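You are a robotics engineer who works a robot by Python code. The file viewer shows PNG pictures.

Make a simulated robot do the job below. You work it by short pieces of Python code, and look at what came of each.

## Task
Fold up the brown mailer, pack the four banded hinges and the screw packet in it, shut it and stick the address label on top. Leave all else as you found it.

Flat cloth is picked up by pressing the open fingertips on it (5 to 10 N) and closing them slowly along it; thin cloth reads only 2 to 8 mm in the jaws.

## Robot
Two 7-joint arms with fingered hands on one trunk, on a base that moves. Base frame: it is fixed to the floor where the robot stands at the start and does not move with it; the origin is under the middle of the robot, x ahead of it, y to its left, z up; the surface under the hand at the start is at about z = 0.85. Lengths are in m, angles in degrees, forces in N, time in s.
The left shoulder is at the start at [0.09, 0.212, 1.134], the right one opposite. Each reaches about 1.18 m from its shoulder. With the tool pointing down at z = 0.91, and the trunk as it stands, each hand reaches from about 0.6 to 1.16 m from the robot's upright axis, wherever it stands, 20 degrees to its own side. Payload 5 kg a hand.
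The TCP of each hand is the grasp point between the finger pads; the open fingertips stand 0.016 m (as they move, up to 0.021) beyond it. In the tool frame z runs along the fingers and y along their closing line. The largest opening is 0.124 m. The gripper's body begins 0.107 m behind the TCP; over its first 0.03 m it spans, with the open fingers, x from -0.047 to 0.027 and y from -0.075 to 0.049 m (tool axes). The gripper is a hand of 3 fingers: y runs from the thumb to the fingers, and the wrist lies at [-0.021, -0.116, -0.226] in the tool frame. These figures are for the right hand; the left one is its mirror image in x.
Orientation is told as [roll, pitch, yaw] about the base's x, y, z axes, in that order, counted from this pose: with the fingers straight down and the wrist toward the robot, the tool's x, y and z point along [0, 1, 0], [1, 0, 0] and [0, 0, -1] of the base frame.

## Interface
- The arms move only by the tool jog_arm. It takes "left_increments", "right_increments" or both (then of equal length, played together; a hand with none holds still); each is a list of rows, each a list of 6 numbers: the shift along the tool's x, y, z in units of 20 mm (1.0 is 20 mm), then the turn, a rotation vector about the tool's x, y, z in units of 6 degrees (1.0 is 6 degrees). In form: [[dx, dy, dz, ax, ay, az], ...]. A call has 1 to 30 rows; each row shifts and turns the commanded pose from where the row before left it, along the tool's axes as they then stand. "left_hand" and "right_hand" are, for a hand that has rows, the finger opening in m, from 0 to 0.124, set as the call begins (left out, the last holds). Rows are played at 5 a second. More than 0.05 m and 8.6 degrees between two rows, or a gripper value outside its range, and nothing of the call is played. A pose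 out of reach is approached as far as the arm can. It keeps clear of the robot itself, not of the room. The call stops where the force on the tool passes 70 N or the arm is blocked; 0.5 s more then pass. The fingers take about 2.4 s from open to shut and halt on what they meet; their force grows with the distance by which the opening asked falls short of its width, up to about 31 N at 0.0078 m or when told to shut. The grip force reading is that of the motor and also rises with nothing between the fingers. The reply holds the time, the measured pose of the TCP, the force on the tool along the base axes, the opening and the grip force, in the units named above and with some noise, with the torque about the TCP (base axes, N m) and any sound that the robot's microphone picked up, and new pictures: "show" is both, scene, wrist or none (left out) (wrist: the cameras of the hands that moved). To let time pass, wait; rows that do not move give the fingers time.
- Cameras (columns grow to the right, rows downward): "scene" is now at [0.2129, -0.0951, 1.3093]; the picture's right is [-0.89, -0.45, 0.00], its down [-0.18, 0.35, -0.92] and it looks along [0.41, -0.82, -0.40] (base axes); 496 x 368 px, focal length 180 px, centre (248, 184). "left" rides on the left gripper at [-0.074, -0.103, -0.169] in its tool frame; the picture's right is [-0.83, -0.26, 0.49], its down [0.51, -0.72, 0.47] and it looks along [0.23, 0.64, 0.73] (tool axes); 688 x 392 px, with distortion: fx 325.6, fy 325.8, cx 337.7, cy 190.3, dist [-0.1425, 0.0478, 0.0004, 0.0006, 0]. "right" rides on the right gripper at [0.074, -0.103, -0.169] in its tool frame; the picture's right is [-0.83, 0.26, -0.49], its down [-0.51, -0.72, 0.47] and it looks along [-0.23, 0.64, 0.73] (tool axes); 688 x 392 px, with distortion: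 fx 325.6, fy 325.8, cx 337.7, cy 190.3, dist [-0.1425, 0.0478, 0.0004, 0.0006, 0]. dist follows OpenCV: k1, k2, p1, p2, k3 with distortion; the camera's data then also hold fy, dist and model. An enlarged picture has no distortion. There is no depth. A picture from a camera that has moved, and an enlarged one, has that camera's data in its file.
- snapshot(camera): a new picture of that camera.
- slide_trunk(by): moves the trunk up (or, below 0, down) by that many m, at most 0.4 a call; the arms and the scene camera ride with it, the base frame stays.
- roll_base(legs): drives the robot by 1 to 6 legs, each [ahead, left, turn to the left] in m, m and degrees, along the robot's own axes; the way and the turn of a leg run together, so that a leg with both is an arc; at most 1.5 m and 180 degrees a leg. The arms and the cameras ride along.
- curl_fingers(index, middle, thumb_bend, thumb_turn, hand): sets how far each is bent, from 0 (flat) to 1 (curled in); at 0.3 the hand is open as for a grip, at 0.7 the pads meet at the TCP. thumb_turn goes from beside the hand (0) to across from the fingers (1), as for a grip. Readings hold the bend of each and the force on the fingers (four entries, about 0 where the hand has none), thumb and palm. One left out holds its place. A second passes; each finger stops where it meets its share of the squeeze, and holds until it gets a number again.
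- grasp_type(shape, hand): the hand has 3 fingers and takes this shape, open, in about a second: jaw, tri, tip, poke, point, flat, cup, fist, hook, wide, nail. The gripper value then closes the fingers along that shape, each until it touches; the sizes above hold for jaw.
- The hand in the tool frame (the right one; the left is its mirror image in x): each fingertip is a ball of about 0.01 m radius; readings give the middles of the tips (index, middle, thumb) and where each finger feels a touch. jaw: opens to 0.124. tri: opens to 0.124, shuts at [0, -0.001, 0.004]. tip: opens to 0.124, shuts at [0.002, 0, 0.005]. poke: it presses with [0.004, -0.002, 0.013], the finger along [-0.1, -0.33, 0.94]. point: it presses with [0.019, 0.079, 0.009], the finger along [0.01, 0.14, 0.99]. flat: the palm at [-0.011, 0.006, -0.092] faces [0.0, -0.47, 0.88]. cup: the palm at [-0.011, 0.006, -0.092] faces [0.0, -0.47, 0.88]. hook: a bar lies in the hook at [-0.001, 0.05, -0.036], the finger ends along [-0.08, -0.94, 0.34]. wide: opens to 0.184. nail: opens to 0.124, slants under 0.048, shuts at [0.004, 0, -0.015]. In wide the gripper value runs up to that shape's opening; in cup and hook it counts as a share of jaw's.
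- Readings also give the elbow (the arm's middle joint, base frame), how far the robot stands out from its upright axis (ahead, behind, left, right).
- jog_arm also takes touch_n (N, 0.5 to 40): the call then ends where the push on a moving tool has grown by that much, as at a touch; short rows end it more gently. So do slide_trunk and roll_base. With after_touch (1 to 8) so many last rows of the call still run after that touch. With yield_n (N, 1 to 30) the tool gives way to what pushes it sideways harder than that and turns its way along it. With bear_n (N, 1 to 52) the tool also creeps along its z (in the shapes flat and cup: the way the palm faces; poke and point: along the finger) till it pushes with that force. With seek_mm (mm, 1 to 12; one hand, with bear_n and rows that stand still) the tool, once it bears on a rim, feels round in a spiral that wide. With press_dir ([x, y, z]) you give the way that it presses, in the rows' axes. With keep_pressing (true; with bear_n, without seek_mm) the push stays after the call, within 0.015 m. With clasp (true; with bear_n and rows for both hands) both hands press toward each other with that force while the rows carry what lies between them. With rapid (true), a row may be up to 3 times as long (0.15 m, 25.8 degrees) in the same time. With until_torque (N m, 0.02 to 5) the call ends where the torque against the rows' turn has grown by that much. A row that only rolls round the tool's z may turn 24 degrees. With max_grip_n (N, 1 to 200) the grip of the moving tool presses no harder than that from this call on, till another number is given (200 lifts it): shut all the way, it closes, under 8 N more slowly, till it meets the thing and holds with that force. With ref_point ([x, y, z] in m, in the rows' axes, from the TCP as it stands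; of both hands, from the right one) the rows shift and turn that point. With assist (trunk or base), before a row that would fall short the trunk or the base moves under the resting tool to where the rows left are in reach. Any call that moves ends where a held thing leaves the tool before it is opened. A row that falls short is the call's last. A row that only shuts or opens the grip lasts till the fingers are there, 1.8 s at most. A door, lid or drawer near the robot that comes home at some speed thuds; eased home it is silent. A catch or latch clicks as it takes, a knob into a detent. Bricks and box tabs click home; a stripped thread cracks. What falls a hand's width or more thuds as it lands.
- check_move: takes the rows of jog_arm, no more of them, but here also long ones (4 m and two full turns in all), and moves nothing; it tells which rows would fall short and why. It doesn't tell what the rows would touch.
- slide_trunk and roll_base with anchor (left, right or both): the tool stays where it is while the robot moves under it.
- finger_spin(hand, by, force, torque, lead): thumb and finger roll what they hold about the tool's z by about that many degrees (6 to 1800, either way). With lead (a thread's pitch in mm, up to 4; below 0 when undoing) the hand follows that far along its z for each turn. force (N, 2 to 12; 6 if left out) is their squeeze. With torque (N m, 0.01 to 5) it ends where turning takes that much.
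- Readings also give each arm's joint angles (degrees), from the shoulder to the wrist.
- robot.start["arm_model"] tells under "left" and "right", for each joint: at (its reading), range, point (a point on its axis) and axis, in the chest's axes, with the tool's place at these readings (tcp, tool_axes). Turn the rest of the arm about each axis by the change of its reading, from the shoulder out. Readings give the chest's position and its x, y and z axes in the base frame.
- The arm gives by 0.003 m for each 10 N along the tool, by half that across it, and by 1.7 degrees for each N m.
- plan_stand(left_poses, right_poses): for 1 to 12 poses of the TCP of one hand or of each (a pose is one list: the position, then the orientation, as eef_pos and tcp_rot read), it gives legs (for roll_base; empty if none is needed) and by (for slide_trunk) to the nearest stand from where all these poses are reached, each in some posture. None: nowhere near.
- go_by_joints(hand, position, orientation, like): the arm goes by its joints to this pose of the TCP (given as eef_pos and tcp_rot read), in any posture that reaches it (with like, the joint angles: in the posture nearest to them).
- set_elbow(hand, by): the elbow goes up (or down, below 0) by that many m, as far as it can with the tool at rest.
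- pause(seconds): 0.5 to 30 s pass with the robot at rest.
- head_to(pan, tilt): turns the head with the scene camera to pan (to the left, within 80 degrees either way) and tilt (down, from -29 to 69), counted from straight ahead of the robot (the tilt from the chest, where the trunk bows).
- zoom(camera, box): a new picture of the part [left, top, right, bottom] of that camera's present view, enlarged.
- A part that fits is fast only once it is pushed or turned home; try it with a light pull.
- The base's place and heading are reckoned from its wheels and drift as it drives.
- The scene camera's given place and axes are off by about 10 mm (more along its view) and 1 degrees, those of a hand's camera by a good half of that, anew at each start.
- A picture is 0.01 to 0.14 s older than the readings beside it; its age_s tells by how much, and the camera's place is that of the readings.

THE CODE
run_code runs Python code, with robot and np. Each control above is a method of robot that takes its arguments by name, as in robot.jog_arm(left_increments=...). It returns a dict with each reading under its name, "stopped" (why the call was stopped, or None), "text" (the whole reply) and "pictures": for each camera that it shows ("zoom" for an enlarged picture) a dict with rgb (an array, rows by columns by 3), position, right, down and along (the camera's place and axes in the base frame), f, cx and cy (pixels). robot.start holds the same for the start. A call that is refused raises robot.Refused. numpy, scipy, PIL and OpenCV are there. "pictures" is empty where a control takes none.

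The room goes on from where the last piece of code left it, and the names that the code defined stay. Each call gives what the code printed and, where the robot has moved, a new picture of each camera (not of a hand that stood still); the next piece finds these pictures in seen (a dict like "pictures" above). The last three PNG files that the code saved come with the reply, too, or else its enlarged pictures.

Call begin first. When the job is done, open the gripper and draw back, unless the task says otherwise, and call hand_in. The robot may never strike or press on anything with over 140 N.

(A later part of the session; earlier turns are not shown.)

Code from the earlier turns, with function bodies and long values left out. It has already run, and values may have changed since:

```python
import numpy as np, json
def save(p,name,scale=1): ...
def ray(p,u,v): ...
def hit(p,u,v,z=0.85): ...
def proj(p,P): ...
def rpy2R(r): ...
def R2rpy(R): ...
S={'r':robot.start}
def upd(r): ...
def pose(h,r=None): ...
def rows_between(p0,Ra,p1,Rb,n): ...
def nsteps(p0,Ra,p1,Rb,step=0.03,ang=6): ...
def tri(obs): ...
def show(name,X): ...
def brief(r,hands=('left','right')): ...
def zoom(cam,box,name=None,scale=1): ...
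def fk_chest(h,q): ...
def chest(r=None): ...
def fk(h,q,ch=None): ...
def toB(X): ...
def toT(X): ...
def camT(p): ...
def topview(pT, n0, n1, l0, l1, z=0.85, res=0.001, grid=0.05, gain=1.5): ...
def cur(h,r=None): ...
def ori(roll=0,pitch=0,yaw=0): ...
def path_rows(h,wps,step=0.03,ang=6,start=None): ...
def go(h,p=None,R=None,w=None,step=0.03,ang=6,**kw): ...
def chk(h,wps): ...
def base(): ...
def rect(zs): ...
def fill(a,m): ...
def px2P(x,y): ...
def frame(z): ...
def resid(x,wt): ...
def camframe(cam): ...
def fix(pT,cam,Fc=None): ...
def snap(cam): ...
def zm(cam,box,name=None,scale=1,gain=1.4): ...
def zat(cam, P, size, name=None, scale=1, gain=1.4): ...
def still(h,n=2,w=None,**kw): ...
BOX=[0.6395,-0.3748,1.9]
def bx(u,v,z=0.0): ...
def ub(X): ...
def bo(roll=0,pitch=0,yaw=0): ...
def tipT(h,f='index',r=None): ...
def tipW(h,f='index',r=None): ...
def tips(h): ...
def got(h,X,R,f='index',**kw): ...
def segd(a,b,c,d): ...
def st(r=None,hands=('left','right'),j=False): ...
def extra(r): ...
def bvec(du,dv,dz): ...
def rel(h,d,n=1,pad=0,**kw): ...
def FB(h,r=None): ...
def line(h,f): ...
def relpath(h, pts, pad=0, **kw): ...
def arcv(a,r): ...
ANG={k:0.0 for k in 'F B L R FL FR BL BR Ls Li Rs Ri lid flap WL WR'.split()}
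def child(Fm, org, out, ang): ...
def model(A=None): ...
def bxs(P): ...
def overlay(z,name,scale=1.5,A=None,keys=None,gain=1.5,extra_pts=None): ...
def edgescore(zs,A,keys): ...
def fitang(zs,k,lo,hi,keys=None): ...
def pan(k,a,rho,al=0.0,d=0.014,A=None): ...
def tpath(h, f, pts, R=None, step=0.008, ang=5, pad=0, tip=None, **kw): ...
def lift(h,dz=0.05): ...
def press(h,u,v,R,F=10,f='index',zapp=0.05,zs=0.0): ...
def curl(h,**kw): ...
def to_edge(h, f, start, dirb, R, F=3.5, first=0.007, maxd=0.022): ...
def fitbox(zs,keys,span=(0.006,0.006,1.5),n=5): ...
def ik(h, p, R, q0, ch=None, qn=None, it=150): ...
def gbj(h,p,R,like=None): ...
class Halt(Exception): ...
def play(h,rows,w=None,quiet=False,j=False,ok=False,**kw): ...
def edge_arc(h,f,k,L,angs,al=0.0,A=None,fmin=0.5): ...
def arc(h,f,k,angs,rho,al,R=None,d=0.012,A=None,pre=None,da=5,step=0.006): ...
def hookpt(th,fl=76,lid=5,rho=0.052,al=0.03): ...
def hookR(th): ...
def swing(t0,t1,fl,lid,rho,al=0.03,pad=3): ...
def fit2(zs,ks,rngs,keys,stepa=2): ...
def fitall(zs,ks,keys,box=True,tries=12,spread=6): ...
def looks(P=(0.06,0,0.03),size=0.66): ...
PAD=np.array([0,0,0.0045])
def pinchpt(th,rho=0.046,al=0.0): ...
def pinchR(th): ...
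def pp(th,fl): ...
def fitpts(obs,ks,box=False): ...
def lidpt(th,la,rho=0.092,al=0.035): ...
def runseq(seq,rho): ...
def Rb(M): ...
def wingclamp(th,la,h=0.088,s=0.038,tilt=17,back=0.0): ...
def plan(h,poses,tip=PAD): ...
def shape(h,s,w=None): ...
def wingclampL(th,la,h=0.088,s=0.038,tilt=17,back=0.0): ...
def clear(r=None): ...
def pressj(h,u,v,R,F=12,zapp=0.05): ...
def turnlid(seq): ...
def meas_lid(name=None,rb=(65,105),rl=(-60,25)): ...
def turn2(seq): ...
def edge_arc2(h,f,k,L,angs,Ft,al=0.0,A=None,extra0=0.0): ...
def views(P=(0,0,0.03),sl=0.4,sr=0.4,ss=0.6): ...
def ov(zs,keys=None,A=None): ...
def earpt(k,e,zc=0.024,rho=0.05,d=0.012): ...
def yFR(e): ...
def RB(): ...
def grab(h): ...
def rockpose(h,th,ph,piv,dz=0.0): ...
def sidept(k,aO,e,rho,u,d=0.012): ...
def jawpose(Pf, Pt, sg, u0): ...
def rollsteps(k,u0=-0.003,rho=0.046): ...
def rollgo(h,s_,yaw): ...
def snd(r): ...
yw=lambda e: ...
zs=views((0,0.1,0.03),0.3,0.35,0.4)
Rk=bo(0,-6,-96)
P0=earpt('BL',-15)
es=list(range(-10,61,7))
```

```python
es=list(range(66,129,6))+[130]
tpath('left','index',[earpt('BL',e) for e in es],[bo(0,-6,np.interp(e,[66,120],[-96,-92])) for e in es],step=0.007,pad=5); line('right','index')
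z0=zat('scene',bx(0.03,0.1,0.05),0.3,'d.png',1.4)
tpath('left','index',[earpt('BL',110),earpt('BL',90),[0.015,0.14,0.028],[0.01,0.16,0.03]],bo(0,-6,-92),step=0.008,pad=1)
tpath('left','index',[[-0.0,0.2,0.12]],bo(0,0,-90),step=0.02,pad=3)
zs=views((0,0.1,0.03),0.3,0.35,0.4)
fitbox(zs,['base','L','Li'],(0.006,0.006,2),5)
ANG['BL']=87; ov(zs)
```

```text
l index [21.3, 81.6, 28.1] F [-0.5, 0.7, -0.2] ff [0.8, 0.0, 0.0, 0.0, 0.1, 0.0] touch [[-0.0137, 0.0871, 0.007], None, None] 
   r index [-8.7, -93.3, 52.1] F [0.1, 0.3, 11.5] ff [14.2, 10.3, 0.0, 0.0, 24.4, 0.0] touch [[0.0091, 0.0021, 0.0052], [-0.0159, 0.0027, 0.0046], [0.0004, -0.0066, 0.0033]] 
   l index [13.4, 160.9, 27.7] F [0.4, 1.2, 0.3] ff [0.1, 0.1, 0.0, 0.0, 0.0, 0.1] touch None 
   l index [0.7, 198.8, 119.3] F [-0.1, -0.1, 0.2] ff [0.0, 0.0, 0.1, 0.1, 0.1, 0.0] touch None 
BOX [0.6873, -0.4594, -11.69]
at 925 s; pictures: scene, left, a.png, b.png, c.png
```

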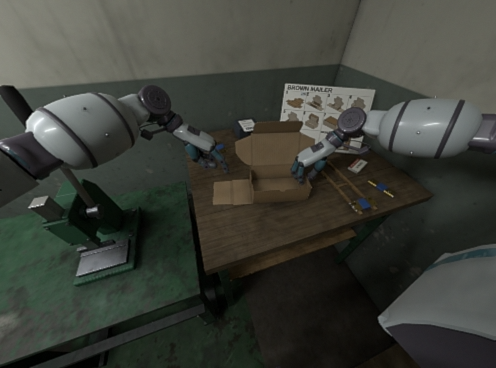

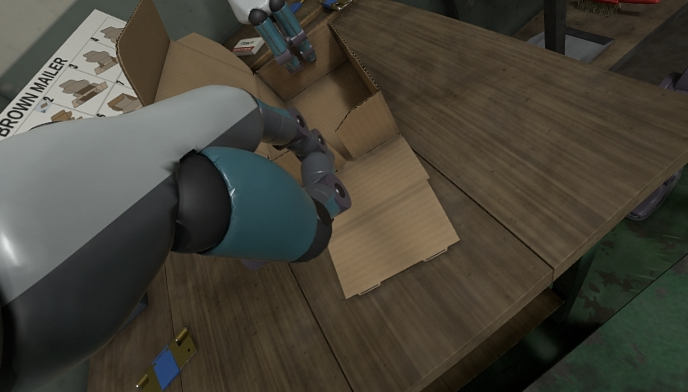

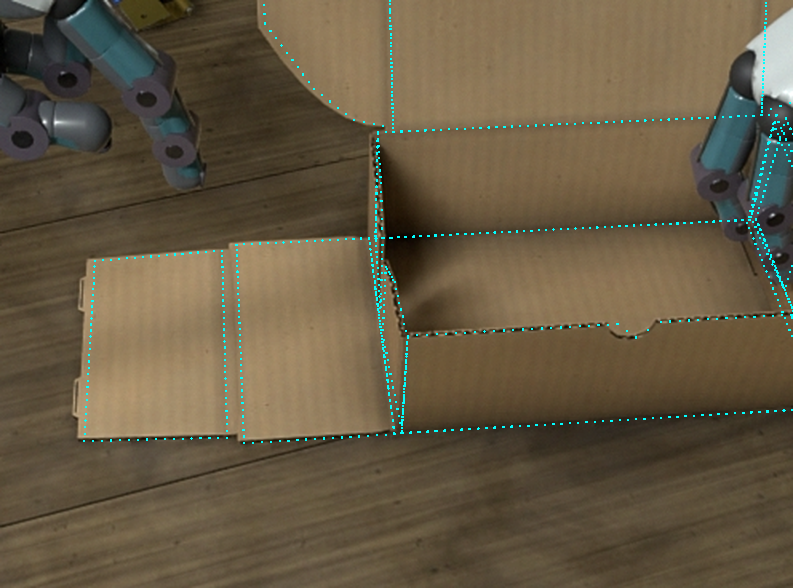

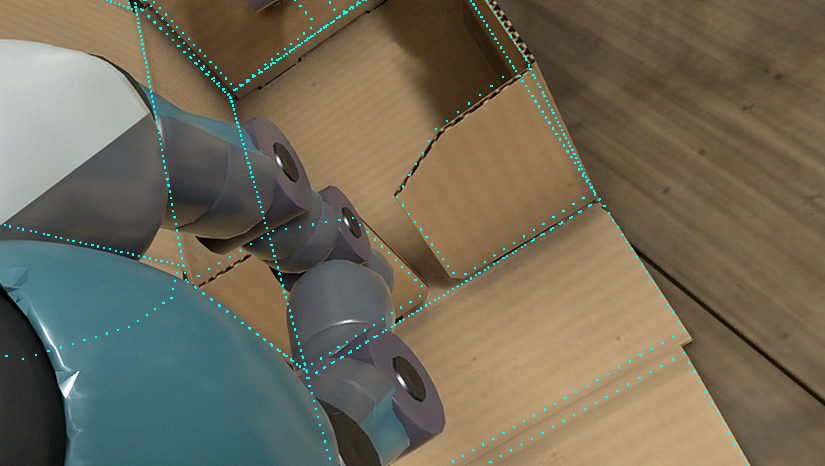

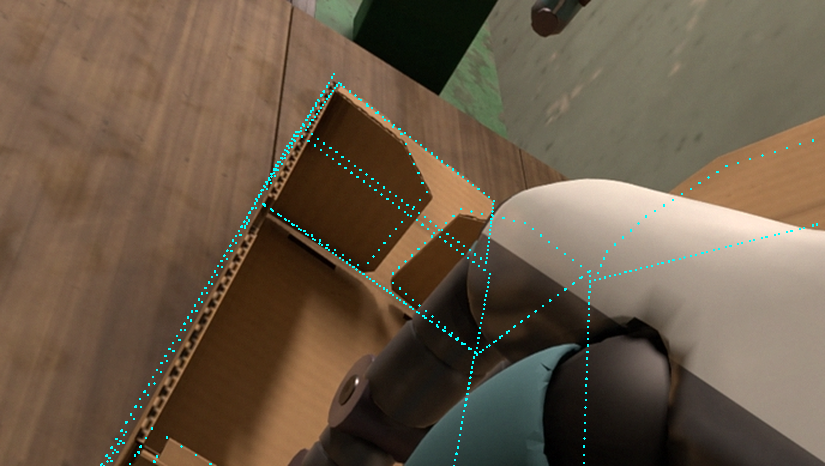

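```python
BOX[1]+=0.002
tpath('left','index',[[-0.01,0.22,0.17]],bo(0,-6,-90),step=0.02,pad=0)
shape('left','nail',0.046)
curl('left',index=1.0,middle=1.0); r=upd(robot.pause(seconds=2.0)); tips('left'); print(S['r']['left_fingertips'])
Rl=bo(0,-6,-90)
tpath('left','thumb',[[-0.008,0.28,0.12]],Rl,step=0.02,pad=1)
p,R=cur('right'); ref=R.T@(bx(0,-0.1105,0)-p); print(ref)
r=play('right',[[0,0,0,-1/6,0,0]]*7+[[0]*6]*2,ref_point=[float(x) for x in ref],bear_n=10,keep_pressing=True); print(FB('right').round(1),snd(r))
zs=[zat('scene',bx(0,0.15,0.03),0.45,'a.png',1.6),zat('left',bx(0,0.22,0.03),0.3,'b.png',1.2),zat('right',bx(0,0.2,0.03),0.4,'c.png',1.2)]
```

```text
l index [-11.2, 220.6, 171.5] F [-0.4, 0.1, 0.8] ff [0.0, 0.1, 0.1, 0.1, 0.1, 0.0] touch None 
   left [[-0.0081, -0.0098, -0.052], [0.0143, -0.0093, -0.0689], [-0.0034, -0.0339, -0.0175]] [0.91, 1.0, 0.46, 1.0] [0.1, 0.0, 0.0, 0.0, 0.1, 0.1]
   left tips(box mm): [[-1.8, 311.9, 231.3], [21.3, 313.8, 230.1], [3.8, 333.2, 176.5]] ff [0.0, 0.0, 0.0, 0.1, 0.1, 0.0] bend [1.0, 1.0, 0.45, 0.98]
[[-0.0088, -0.0072, -0.0699], [0.0143, -0.0093, -0.0689], [-0.0034, -0.0339, -0.0175]]
   l thumb [-4.9, 278.0, 121.3] F [-0.0, 1.2, -0.2] ff [0.0, 0.1, 0.0, 0.0, 0.0, 0.0] touch None 
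[-0.00313571 -0.00786085  0.05638098]
t=940.0
  r p=[0.6626, -0.5639, 0.9059] rpy=[0.4, -7.1, 78.7] F=[0.9, 1.2, 9.4] w=0.0034 gf=21.5
[ 0.2  1.9 10.4] []
at 940 s; pictures: scene, right, left, a.png, b.png, c.png
```

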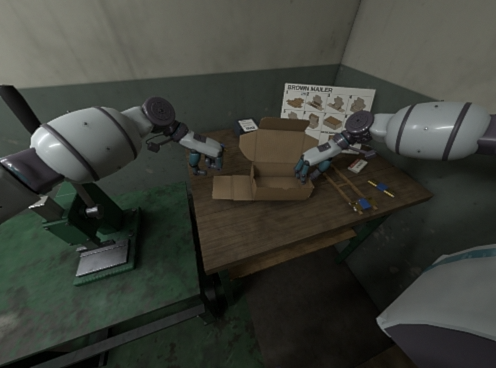

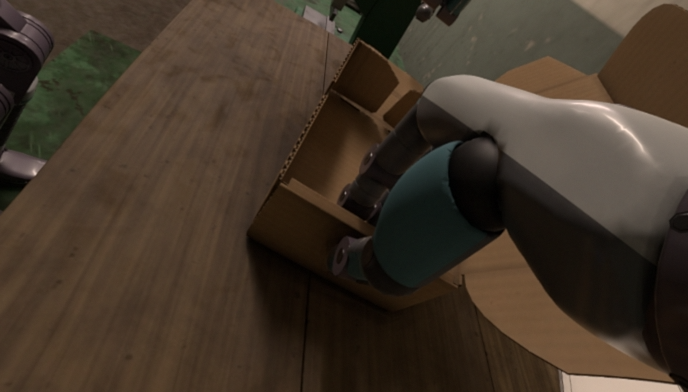

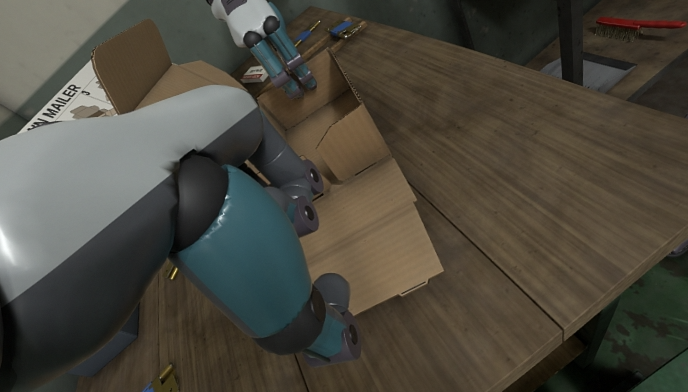

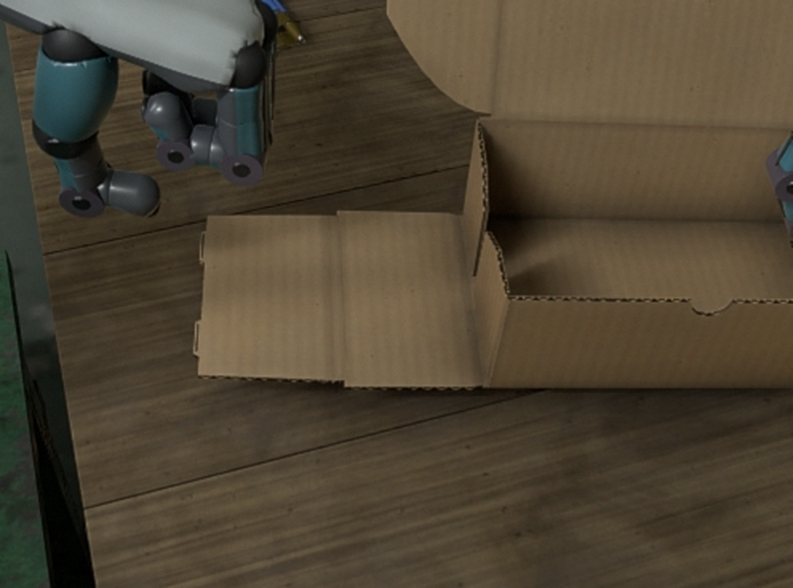

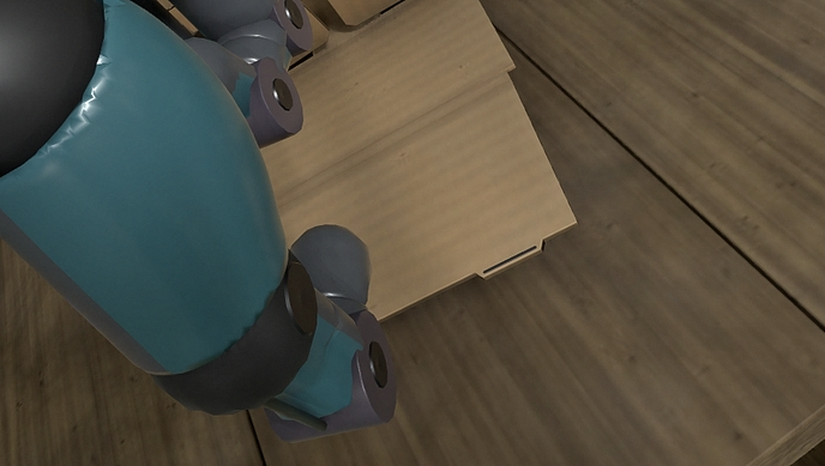

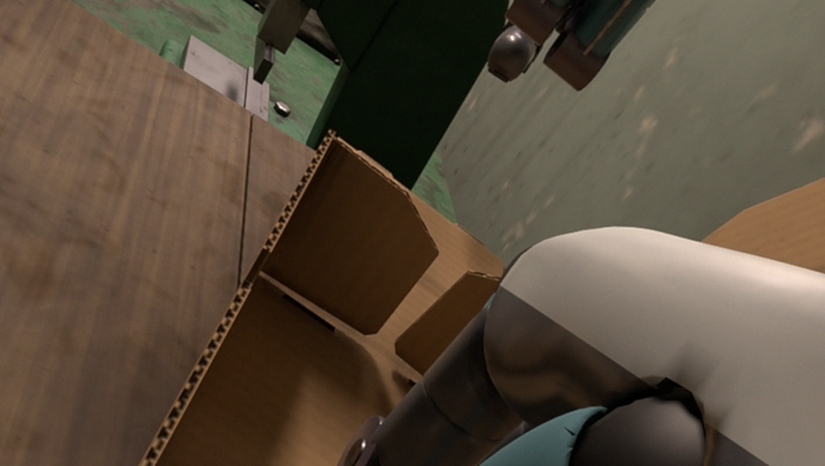

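```python
P,e=tri([(zs[0],198/1.6,375/1.6),(zs[1],577/1.2,222/1.2)]); print(ub(P).round(4),e)
pe=ub(P)
if pe[2]>0.028:
    tpath('left','thumb',[[-0.008,pe[1]+0.022,0.045]],Rl,step=0.015,pad=1)
    r=tpath('left','thumb',[[-0.008,pe[1]+0.022,0.0155]],Rl,step=0.005,pad=2,touch_n=3)
    zs=[zat('scene',bx(0,0.24,0.03),0.3,'a.png',1.6),zat('left',bx(0,0.24,0.03),0.3,'b.png',1.2)]
    st(hands=['left'],j=True)
```

```text
[-0.06    0.2574  0.0405] [0.0003, 0.0003]
   l thumb [-10.7, 277.9, 43.4] F [0.4, 0.3, 1.1] ff [0.0, 0.0, 0.0, 0.1, 0.1, 0.0] touch None 
   l thumb [-7.0, 281.3, 15.4] F [0.3, 0.3, 0.3] ff [0.0, 0.2, 0.1, 0.0, 0.0, 0.1] touch None 
t=943.6
  l p=[0.7335, -0.216, 0.8506] rpy=[0.1, -5.8, -101.9] F=[0.4, 0.4, -0.2] w=0.0451 gf=0.1 el=[0.46, 0.22, 1.11] j=[97.0, 15.0, -86.0, 76.0, 111.0, -62.0, -66.0] ff=[0.0, 0.2, 0.1, 0.0, 0.0, 0.1]
  clear {'lever': 0.163, 'press': 0.17, 'shelf': 0.156, 'elbz': 0.372}
at 944 s; pictures: scene, left, a.png, b.png
```

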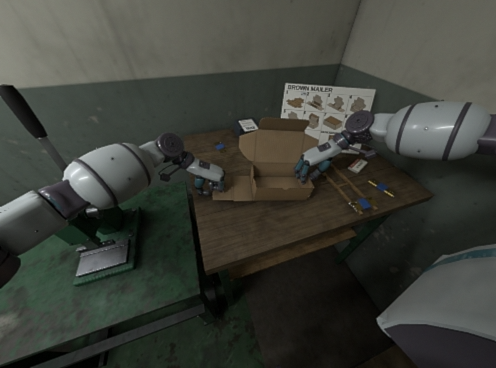

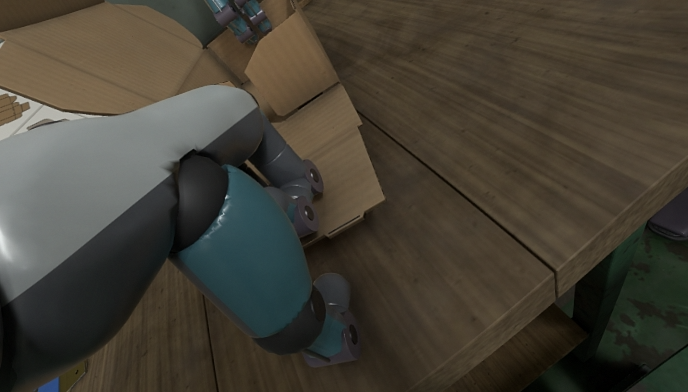

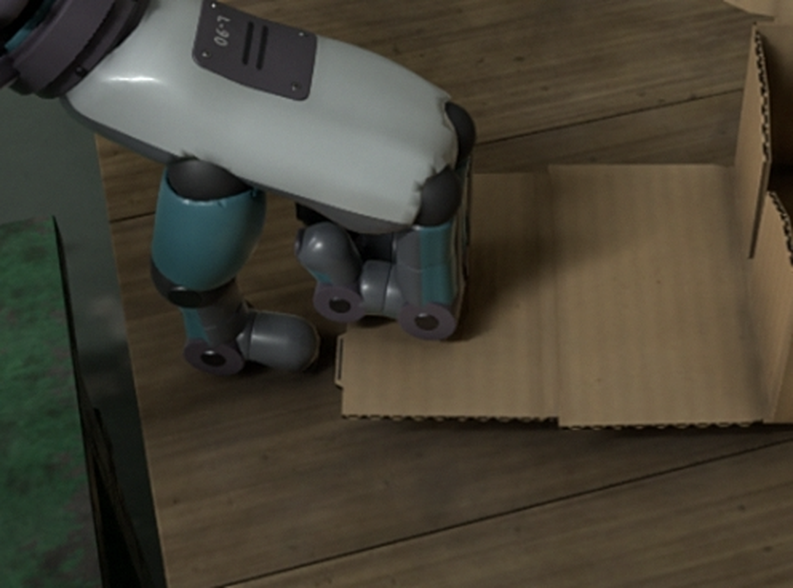

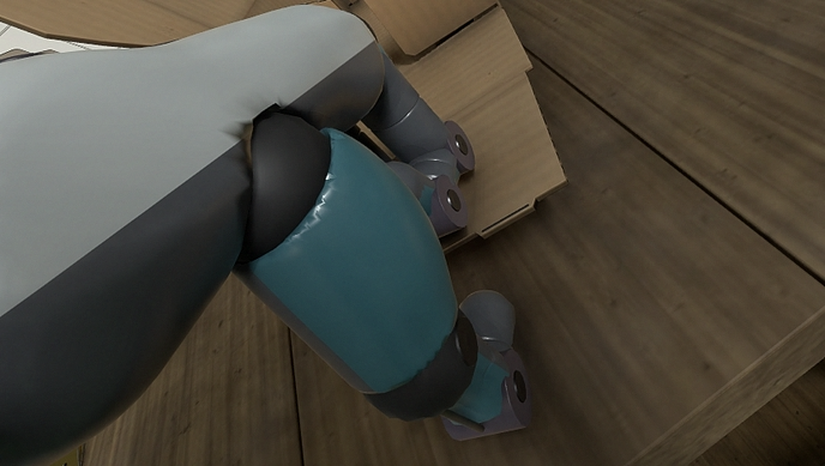

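```python
r=tpath('left','thumb',[[-0.007,0.242,0.0155]],Rl,step=0.006,pad=2,touch_n=3)
p,R=cur('right'); ref=R.T@(bx(0,-0.1105,0)-p)
r=play('right',[[0,0,0,1/6,0,0]]*7+[[0]*6]*2,ref_point=[float(x) for x in ref],bear_n=6); print(FB('right').round(1),snd(r))
r=rel('right',bvec(0,0,0.002),n=1,pad=1,quiet=True)
r=still('right',8,0.04); print(snd(r))
tpath('right','index',[[-0.003,-0.104,0.16]],bo(0,0,90),step=0.02,pad=0,tip=PAD)
shape('right','point'); r=upd(robot.pause(seconds=1.0))
Rr=bo(0,6,85)
tpath('right','index',[[-0.018,-0.042,0.15]],Rr,step=0.02,pad=2)
line('left','thumb')
zs=views((0,0.03,0.03),0.45,0.4,0.55)
fitbox(zs,['base','F'],(0.006,0.006,2),5); ov(zs)
```

```text
l thumb [-7.0, 243.6, 15.5] F [0.0, -0.1, -0.4] ff [0.1, 0.0, 0.0, 0.0, 0.6, 0.1] touch [None, None, [-0.0008, -0.0454, -0.0331]] 
t=947.7
  r p=[0.6628, -0.5583, 0.9054] rpy=[0.0, -0.3, 78.7] F=[1.8, -0.3, 5.9] w=0.0034 gf=21.7
[ 1.2 -1.5  5.1] []
[]
   r index [-12.9, -73.2, 156.1] F [0.3, -0.8, -0.3] ff [0.0, 0.1, 0.0, 0.0, 0.1, 0.0] touch None 
   r index [-17.0, -42.8, 149.8] F [-0.1, -0.3, 0.1] ff [0.0, 0.0, 0.1, 0.0, 0.0, 0.0] touch None 
   l thumb [-7.3, 243.1, 15.4] F [0.4, -0.0, -0.4] ff [0.0, 0.1, 0.0, 0.1, 0.3, 0.0] touch None 
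BOX [0.6898, -0.4567, -10.4]
at 958 s; pictures: scene, right, left, a.png, b.png, c.png
```

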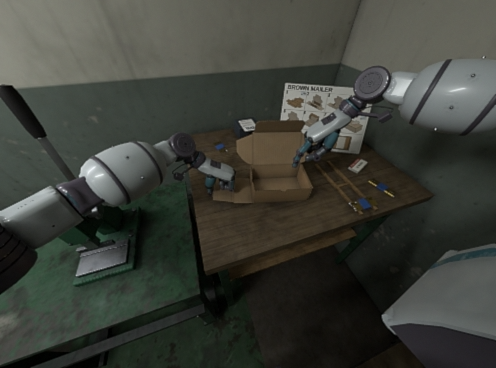

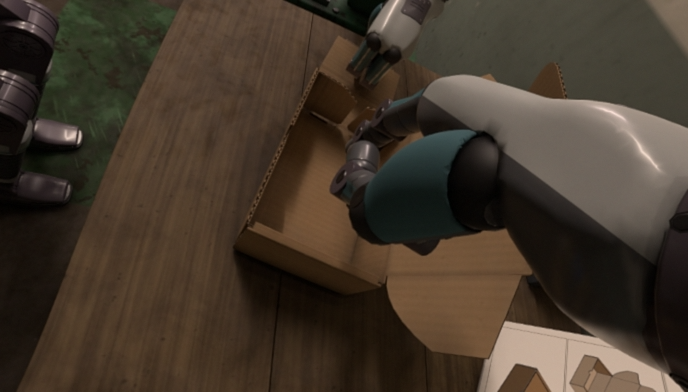

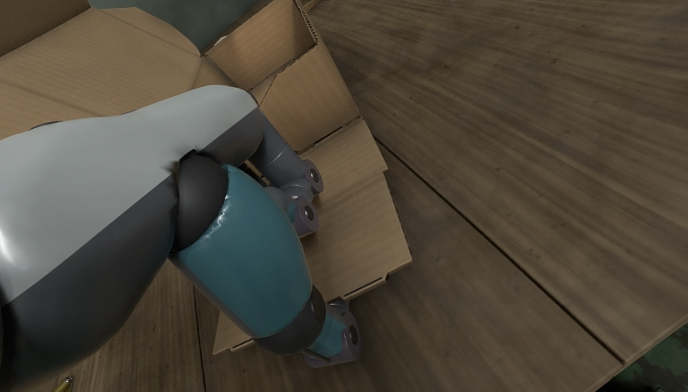

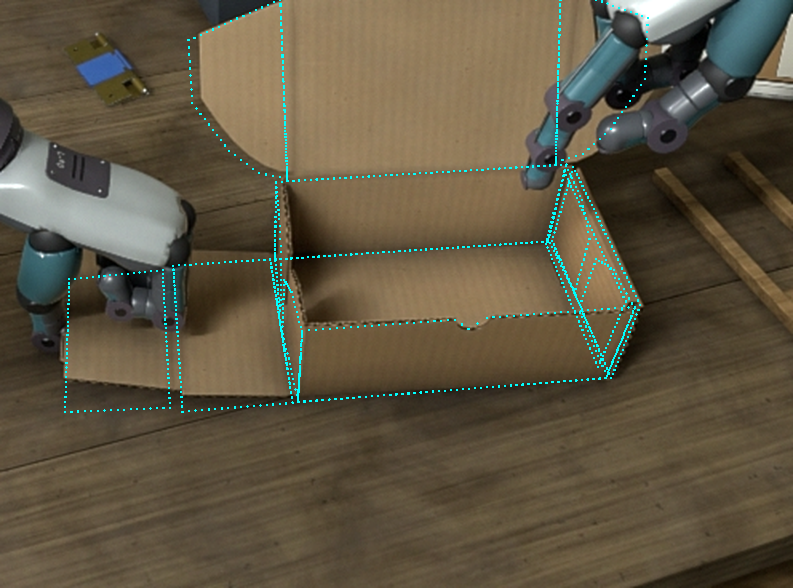

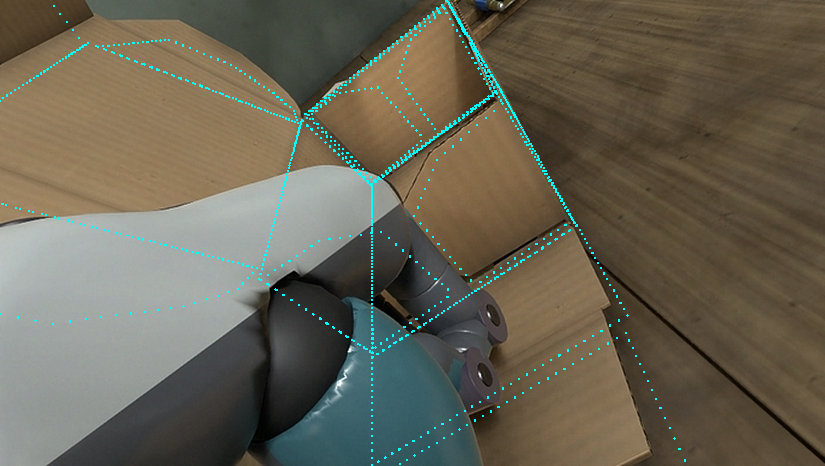

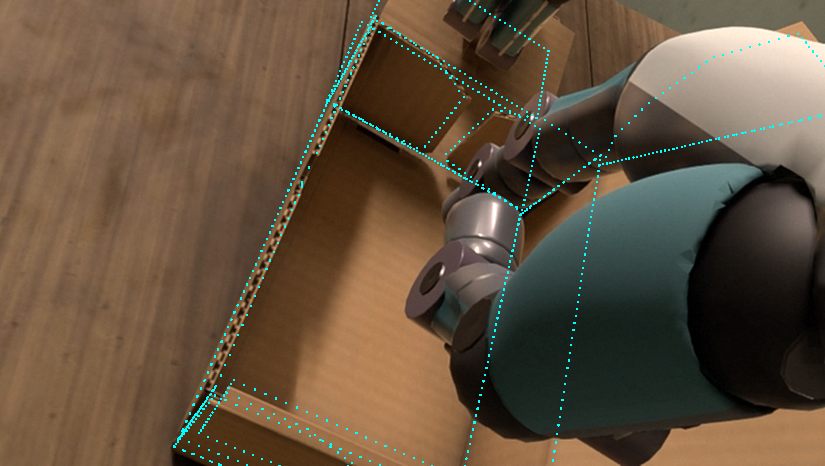

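```python
BOX[2]=-10.9
lift('right',0.03)
shape('right','jaw',0.08); r=upd(robot.pause(seconds=1.0)); print(S['r']['right_fingertips'])
Rr=bo(0,8,90)
press('right',-0.012,-0.05,Rr,F=14,zapp=0.12); tips('right'); line('left','thumb')
zs=views((0,0.0,0.03),0.45,0.4,0.5)
fitbox(zs,['base','F','B'],(0.005,0.005,1.5),5); ov(zs)
```

```text
[[0.0089, 0.0488, 0.0044], [-0.0144, 0.0492, 0.0053], [-0.0003, -0.0513, 0.004]]
   r index [-11.8, -50.2, 18.0] F [0.1, 0.2, 0.3] ff [0.1, 0.0, 0.0, 0.0, 0.1, 0.0] touch None 
   r index [-11.8, -49.4, 16.8] F [-0.2, -1.1, 11.0] ff [13.3, 1.8, 0.1, 0.0, 0.0, 0.0] touch [[0.0133, 0.0521, 0.0159], [-0.01, 0.0491, 0.0154], None] 
   right tips(box mm): [[-11.8, -49.4, 16.8], [12.6, -48.4, 15.9], [-2.8, -148.8, 29.0]] ff [13.3, 1.8, 0.1, 0.0, 0.0, 0.0] bend [0.45, 0.44, 0.44, 0.99]
   l thumb [-7.3, 242.0, 15.9] F [-0.0, 0.3, -0.4] ff [0.0, 0.0, 0.0, 0.0, 0.4, 0.0] touch [None, None, [-0.0028, -0.0303, -0.0266]] 
BOX [0.6906, -0.4606, -12.05]
at 969 s; pictures: scene, right, a.png, b.png, c.png
```

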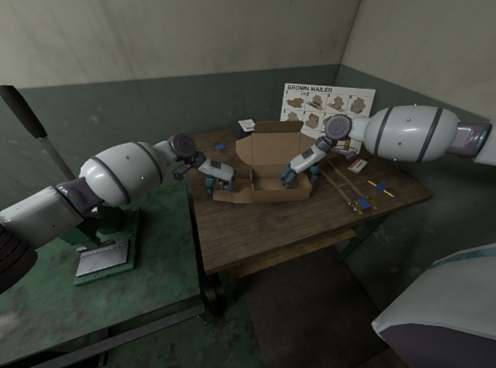

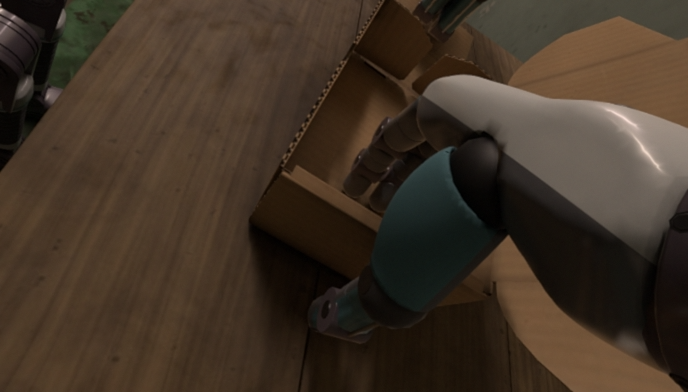

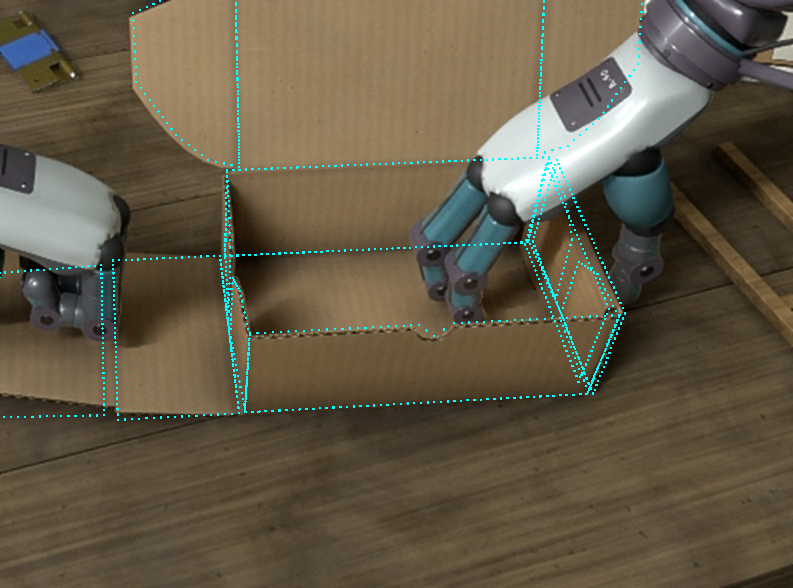

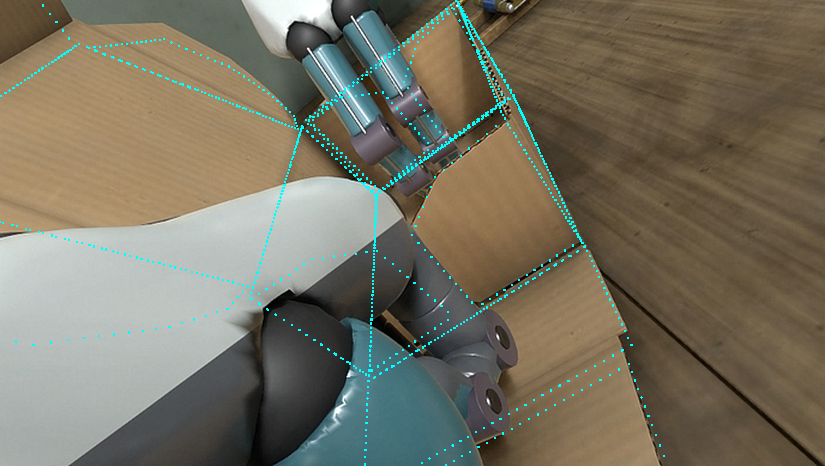

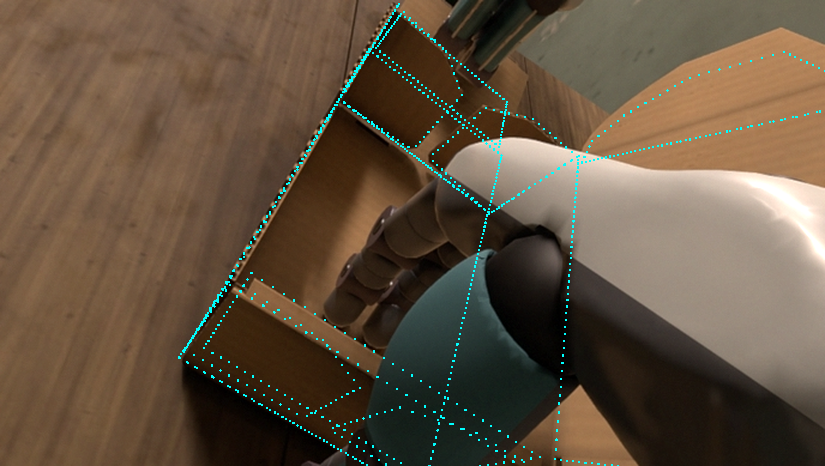

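```python
seq=[(10,4,-6),(15,6,-7),(20,8,-8),(25,9,-9),(30,10,-10),(35,10,-11),(40,10,-12),(45,10,-13),(50,10,-14)]
tpath('left','thumb',[sidept('L',a,e,0.05,-0.005) for a,e,p in seq],[bo(0,p,-90) for a,e,p in seq],step=0.007,pad=1)
seq=[(a,9,-14-(a-50)*0.1) for a in range(55,91,5)]+[(90,e,-18+(e-10)*0.4) for e in (12,15,18,21,24)]
tpath('left','thumb',[sidept('L',a,e,0.05,-0.004) for a,e,p in seq],[bo(0,p,-90) for a,e,p in seq],step=0.007,pad=3)
line('right','index')
zs=[zat('scene',bx(0,0.06,0.07),0.35,'a.png',1.6),zat('left',bx(0,0.1,0.06),0.3,'b.png',1.2),zat('right',bx(0,0.1,0.06),0.3,'c.png',1.2)]
```

```text
l thumb [-4.2, 188.1, 108.2] F [-0.0, 0.4, -0.1] ff [0.0, 0.0, 0.0, 0.1, 0.9, 0.0] touch [None, None, [-0.0033, -0.024, -0.0181]] 
   l thumb [-3.4, 78.0, 124.5] F [-0.0, 1.4, 0.9] ff [0.1, 0.0, 0.0, 0.0, 1.7, 0.0] touch [None, None, [-0.0067, -0.0284, -0.0058]] 
   r index [-11.3, -44.4, 14.0] F [0.1, 2.2, 13.1] ff [6.0, 7.3, 0.0, 0.0, 0.0, 0.0] touch [[0.0141, 0.0532, 0.0154], [-0.0108, 0.0484, 0.016], None]
at 979 s; pictures: scene, left, a.png, b.png, c.png
```

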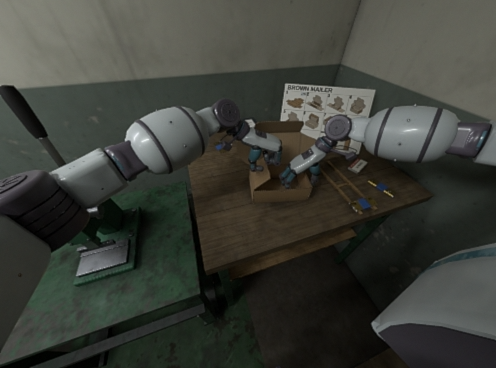

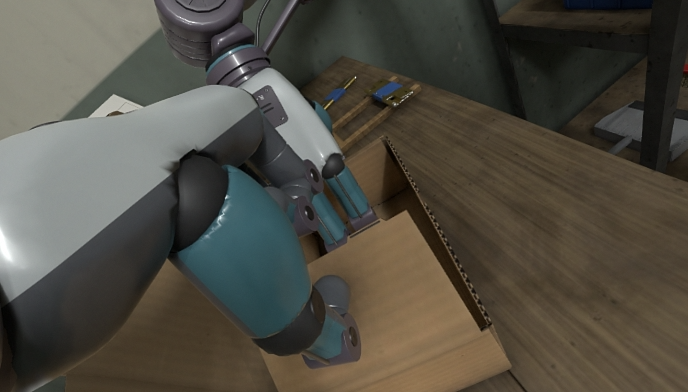

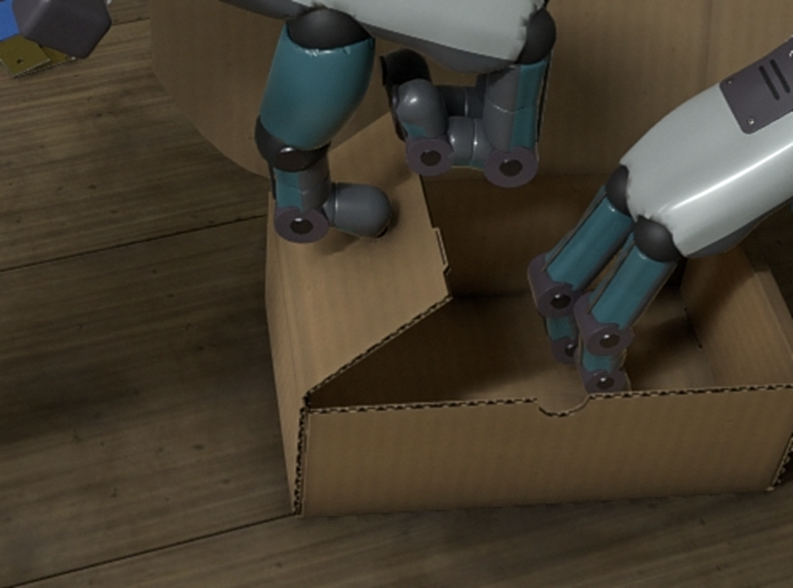

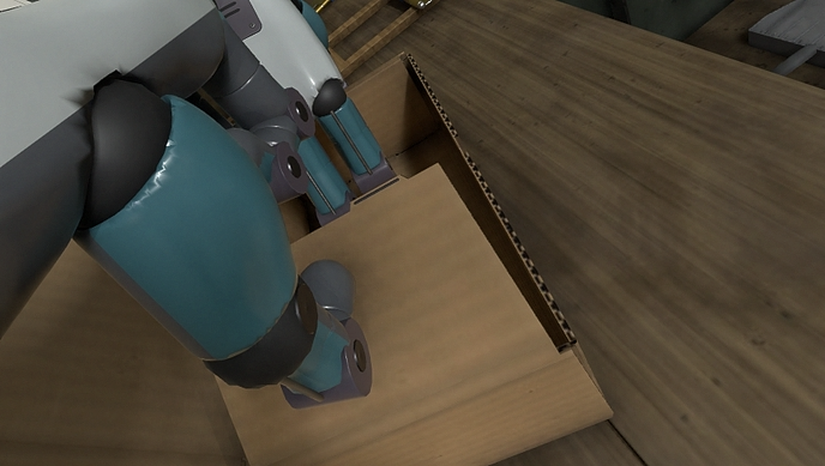

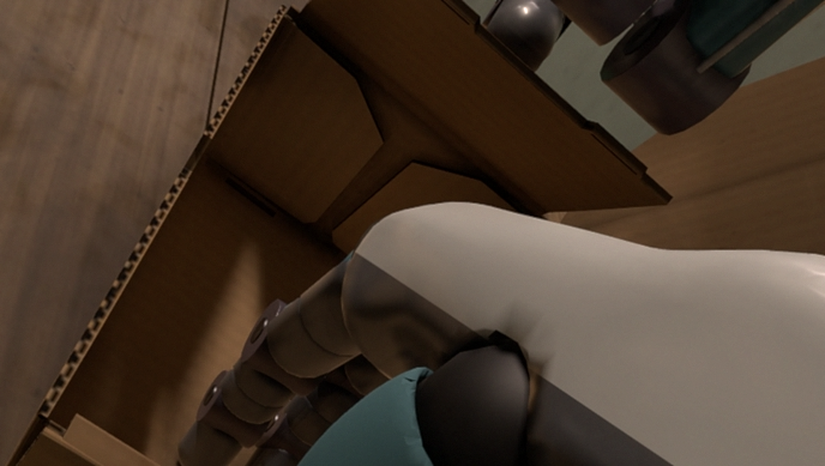

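```python
seq=[(90,e,-12+(e-24)*0.75) for e in (27,30,33,36,39,42,45,48,51,54)]
tpath('left','thumb',[sidept('L',a,e,0.046,-0.004) for a,e,p in seq],[bo(0,p,-90) for a,e,p in seq],step=0.007,pad=3)
line('right','index')
z1=zat('scene',bx(0,0.03,0.07),0.35,'a.png',1.6); z2=zat('right',bx(0,0.03,0.07),0.3,'b.png',1.2)
```

```text
l thumb [-5.1, 55.9, 80.4] F [1.0, 8.0, 6.5] ff [0.0, 0.0, 0.0, 0.0, 1.3, 0.1] touch [None, [0.0136, 0.0352, -0.0342], [-0.0086, -0.027, -0.0055]] 
   r index [-11.4, -44.7, 14.4] F [0.1, -3.8, 14.2] ff [7.9, 10.9, 0.0, 0.0, 0.0, 0.1] touch [[0.0147, 0.0535, 0.016], [-0.011, 0.0485, 0.0158], None]
at 982 s; pictures: scene, left, a.png, b.png
```

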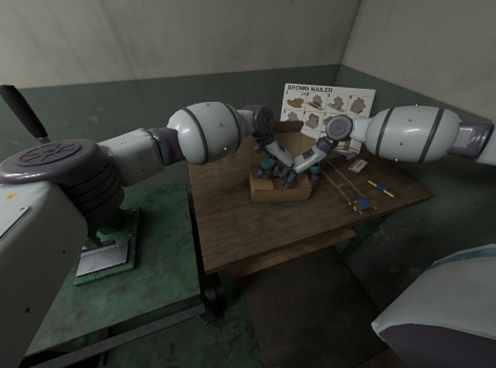

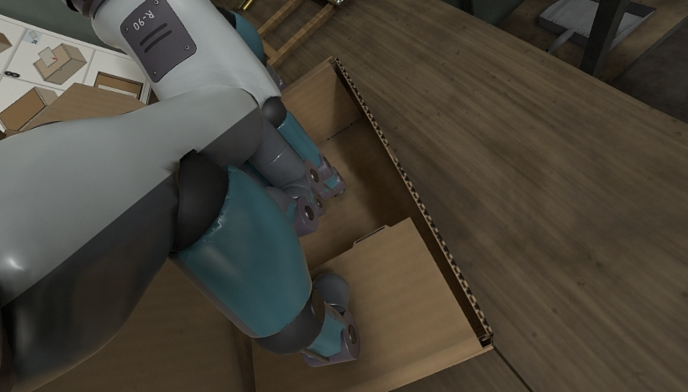

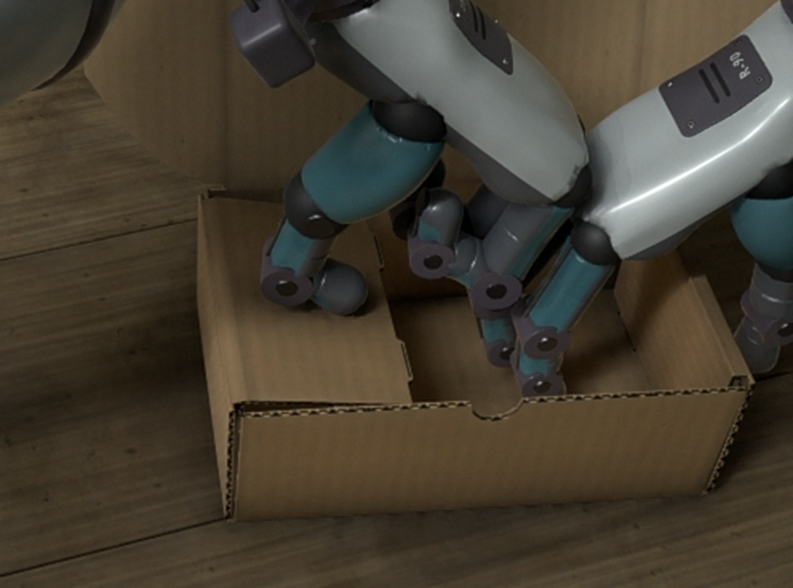

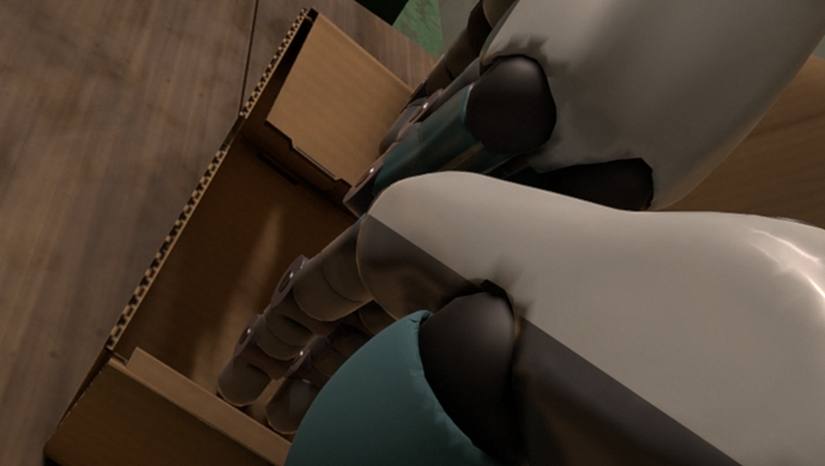

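```python
seq=[(90,48,3),(90,40,-2),(85,32,-4),(75,28,-5),(65,25,-5),(55,22,-5)]
tpath('left','thumb',[sidept('L',a,e,0.046,-0.004) for a,e,p in seq],[bo(0,p,-90) for a,e,p in seq],step=0.008,pad=1)
tpath('left','thumb',[[-0.004,0.2,0.18]],bo(0,-10,-90),step=0.015,pad=1)
shape('left','jaw',0.06); r=upd(robot.pause(seconds=1.0)); tips('left'); line('right','index')
zs=views((0,0.06,0.05),0.35,0.35,0.4)
fitbox(zs,['base','F','B'],(0.004,0.004,1.5),5); ov(zs,A={'L':65,'Ls':32,'Li':32})
LS=rollsteps('L')
plan('left',[(s_[0],bo(0,s_[1],-90)) for s_ in LS[::3]])
```

```text
l thumb [-4.0, 152.9, 117.2] F [-0.5, -0.5, 1.7] ff [0.0, 0.2, 0.0, 0.1, 0.1, 0.0] touch None 
   l thumb [-4.0, 198.4, 179.6] F [-0.3, 0.6, 0.5] ff [0.0, 0.0, 0.0, 0.0, 0.0, 0.1] touch None 
   left tips(box mm): [[-8.8, 123.4, 171.3], [15.3, 122.1, 171.1], [0.8, 202.7, 158.7]] ff [0.0, 0.1, 0.0, 0.0, 0.1, 0.0] bend [0.51, 0.51, 0.51, 1.0]
   r index [-13.1, -44.6, 14.5] F [0.6, -0.3, 14.7] ff [12.3, 1.9, 0.0, 0.0, 0.1, 0.1] touch [[0.0147, 0.0535, 0.016], [-0.0104, 0.0487, 0.0168], None] 
BOX [0.6909, -0.4588, -11.32]
[ 92.  12. -72.  77. 119. -62. -65.] e0.000 el [0.46 0.19 1.08] wr [ 0.78 -0.11  1.11] {'lever': 0.183, 'press': 0.185, 'shelf': 0.169, 'elbz': 0.339}
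[ 91.   7. -75.  76. 116. -58. -64.] e0.000 el [0.47 0.15 1.07] wr [ 0.77 -0.17  1.09] {'lever': 0.215, 'press': 0.209, 'shelf': 0.169, 'elbz': 0.329}
[ 94.   6. -79.  76. 112. -58. -59.] e0.000 el [0.48 0.14 1.09] wr [ 0.76 -0.2   1.1 ] {'lever': 0.224, 'press': 0.214, 'shelf': 0.169, 'elbz': 0.349}
[ 98.   4. -85.  75. 106. -59. -53.] e0.000 el [0.49 0.13 1.12] wr [ 0.76 -0.23  1.11] {'lever': 0.233, 'press': 0.223, 'shelf': 0.169, 'elbz': 0.379}
[101.   2. -88.  75. 103. -61. -49.] e0.000 el [0.5  0.12 1.14] wr [ 0.75 -0.25  1.11] {'lever': 0.239, 'press': 0.232, 'shelf': 0.169, 'elbz': 0.379}
at 995 s; pictures: scene, left, a.png, b.png, c.png
```

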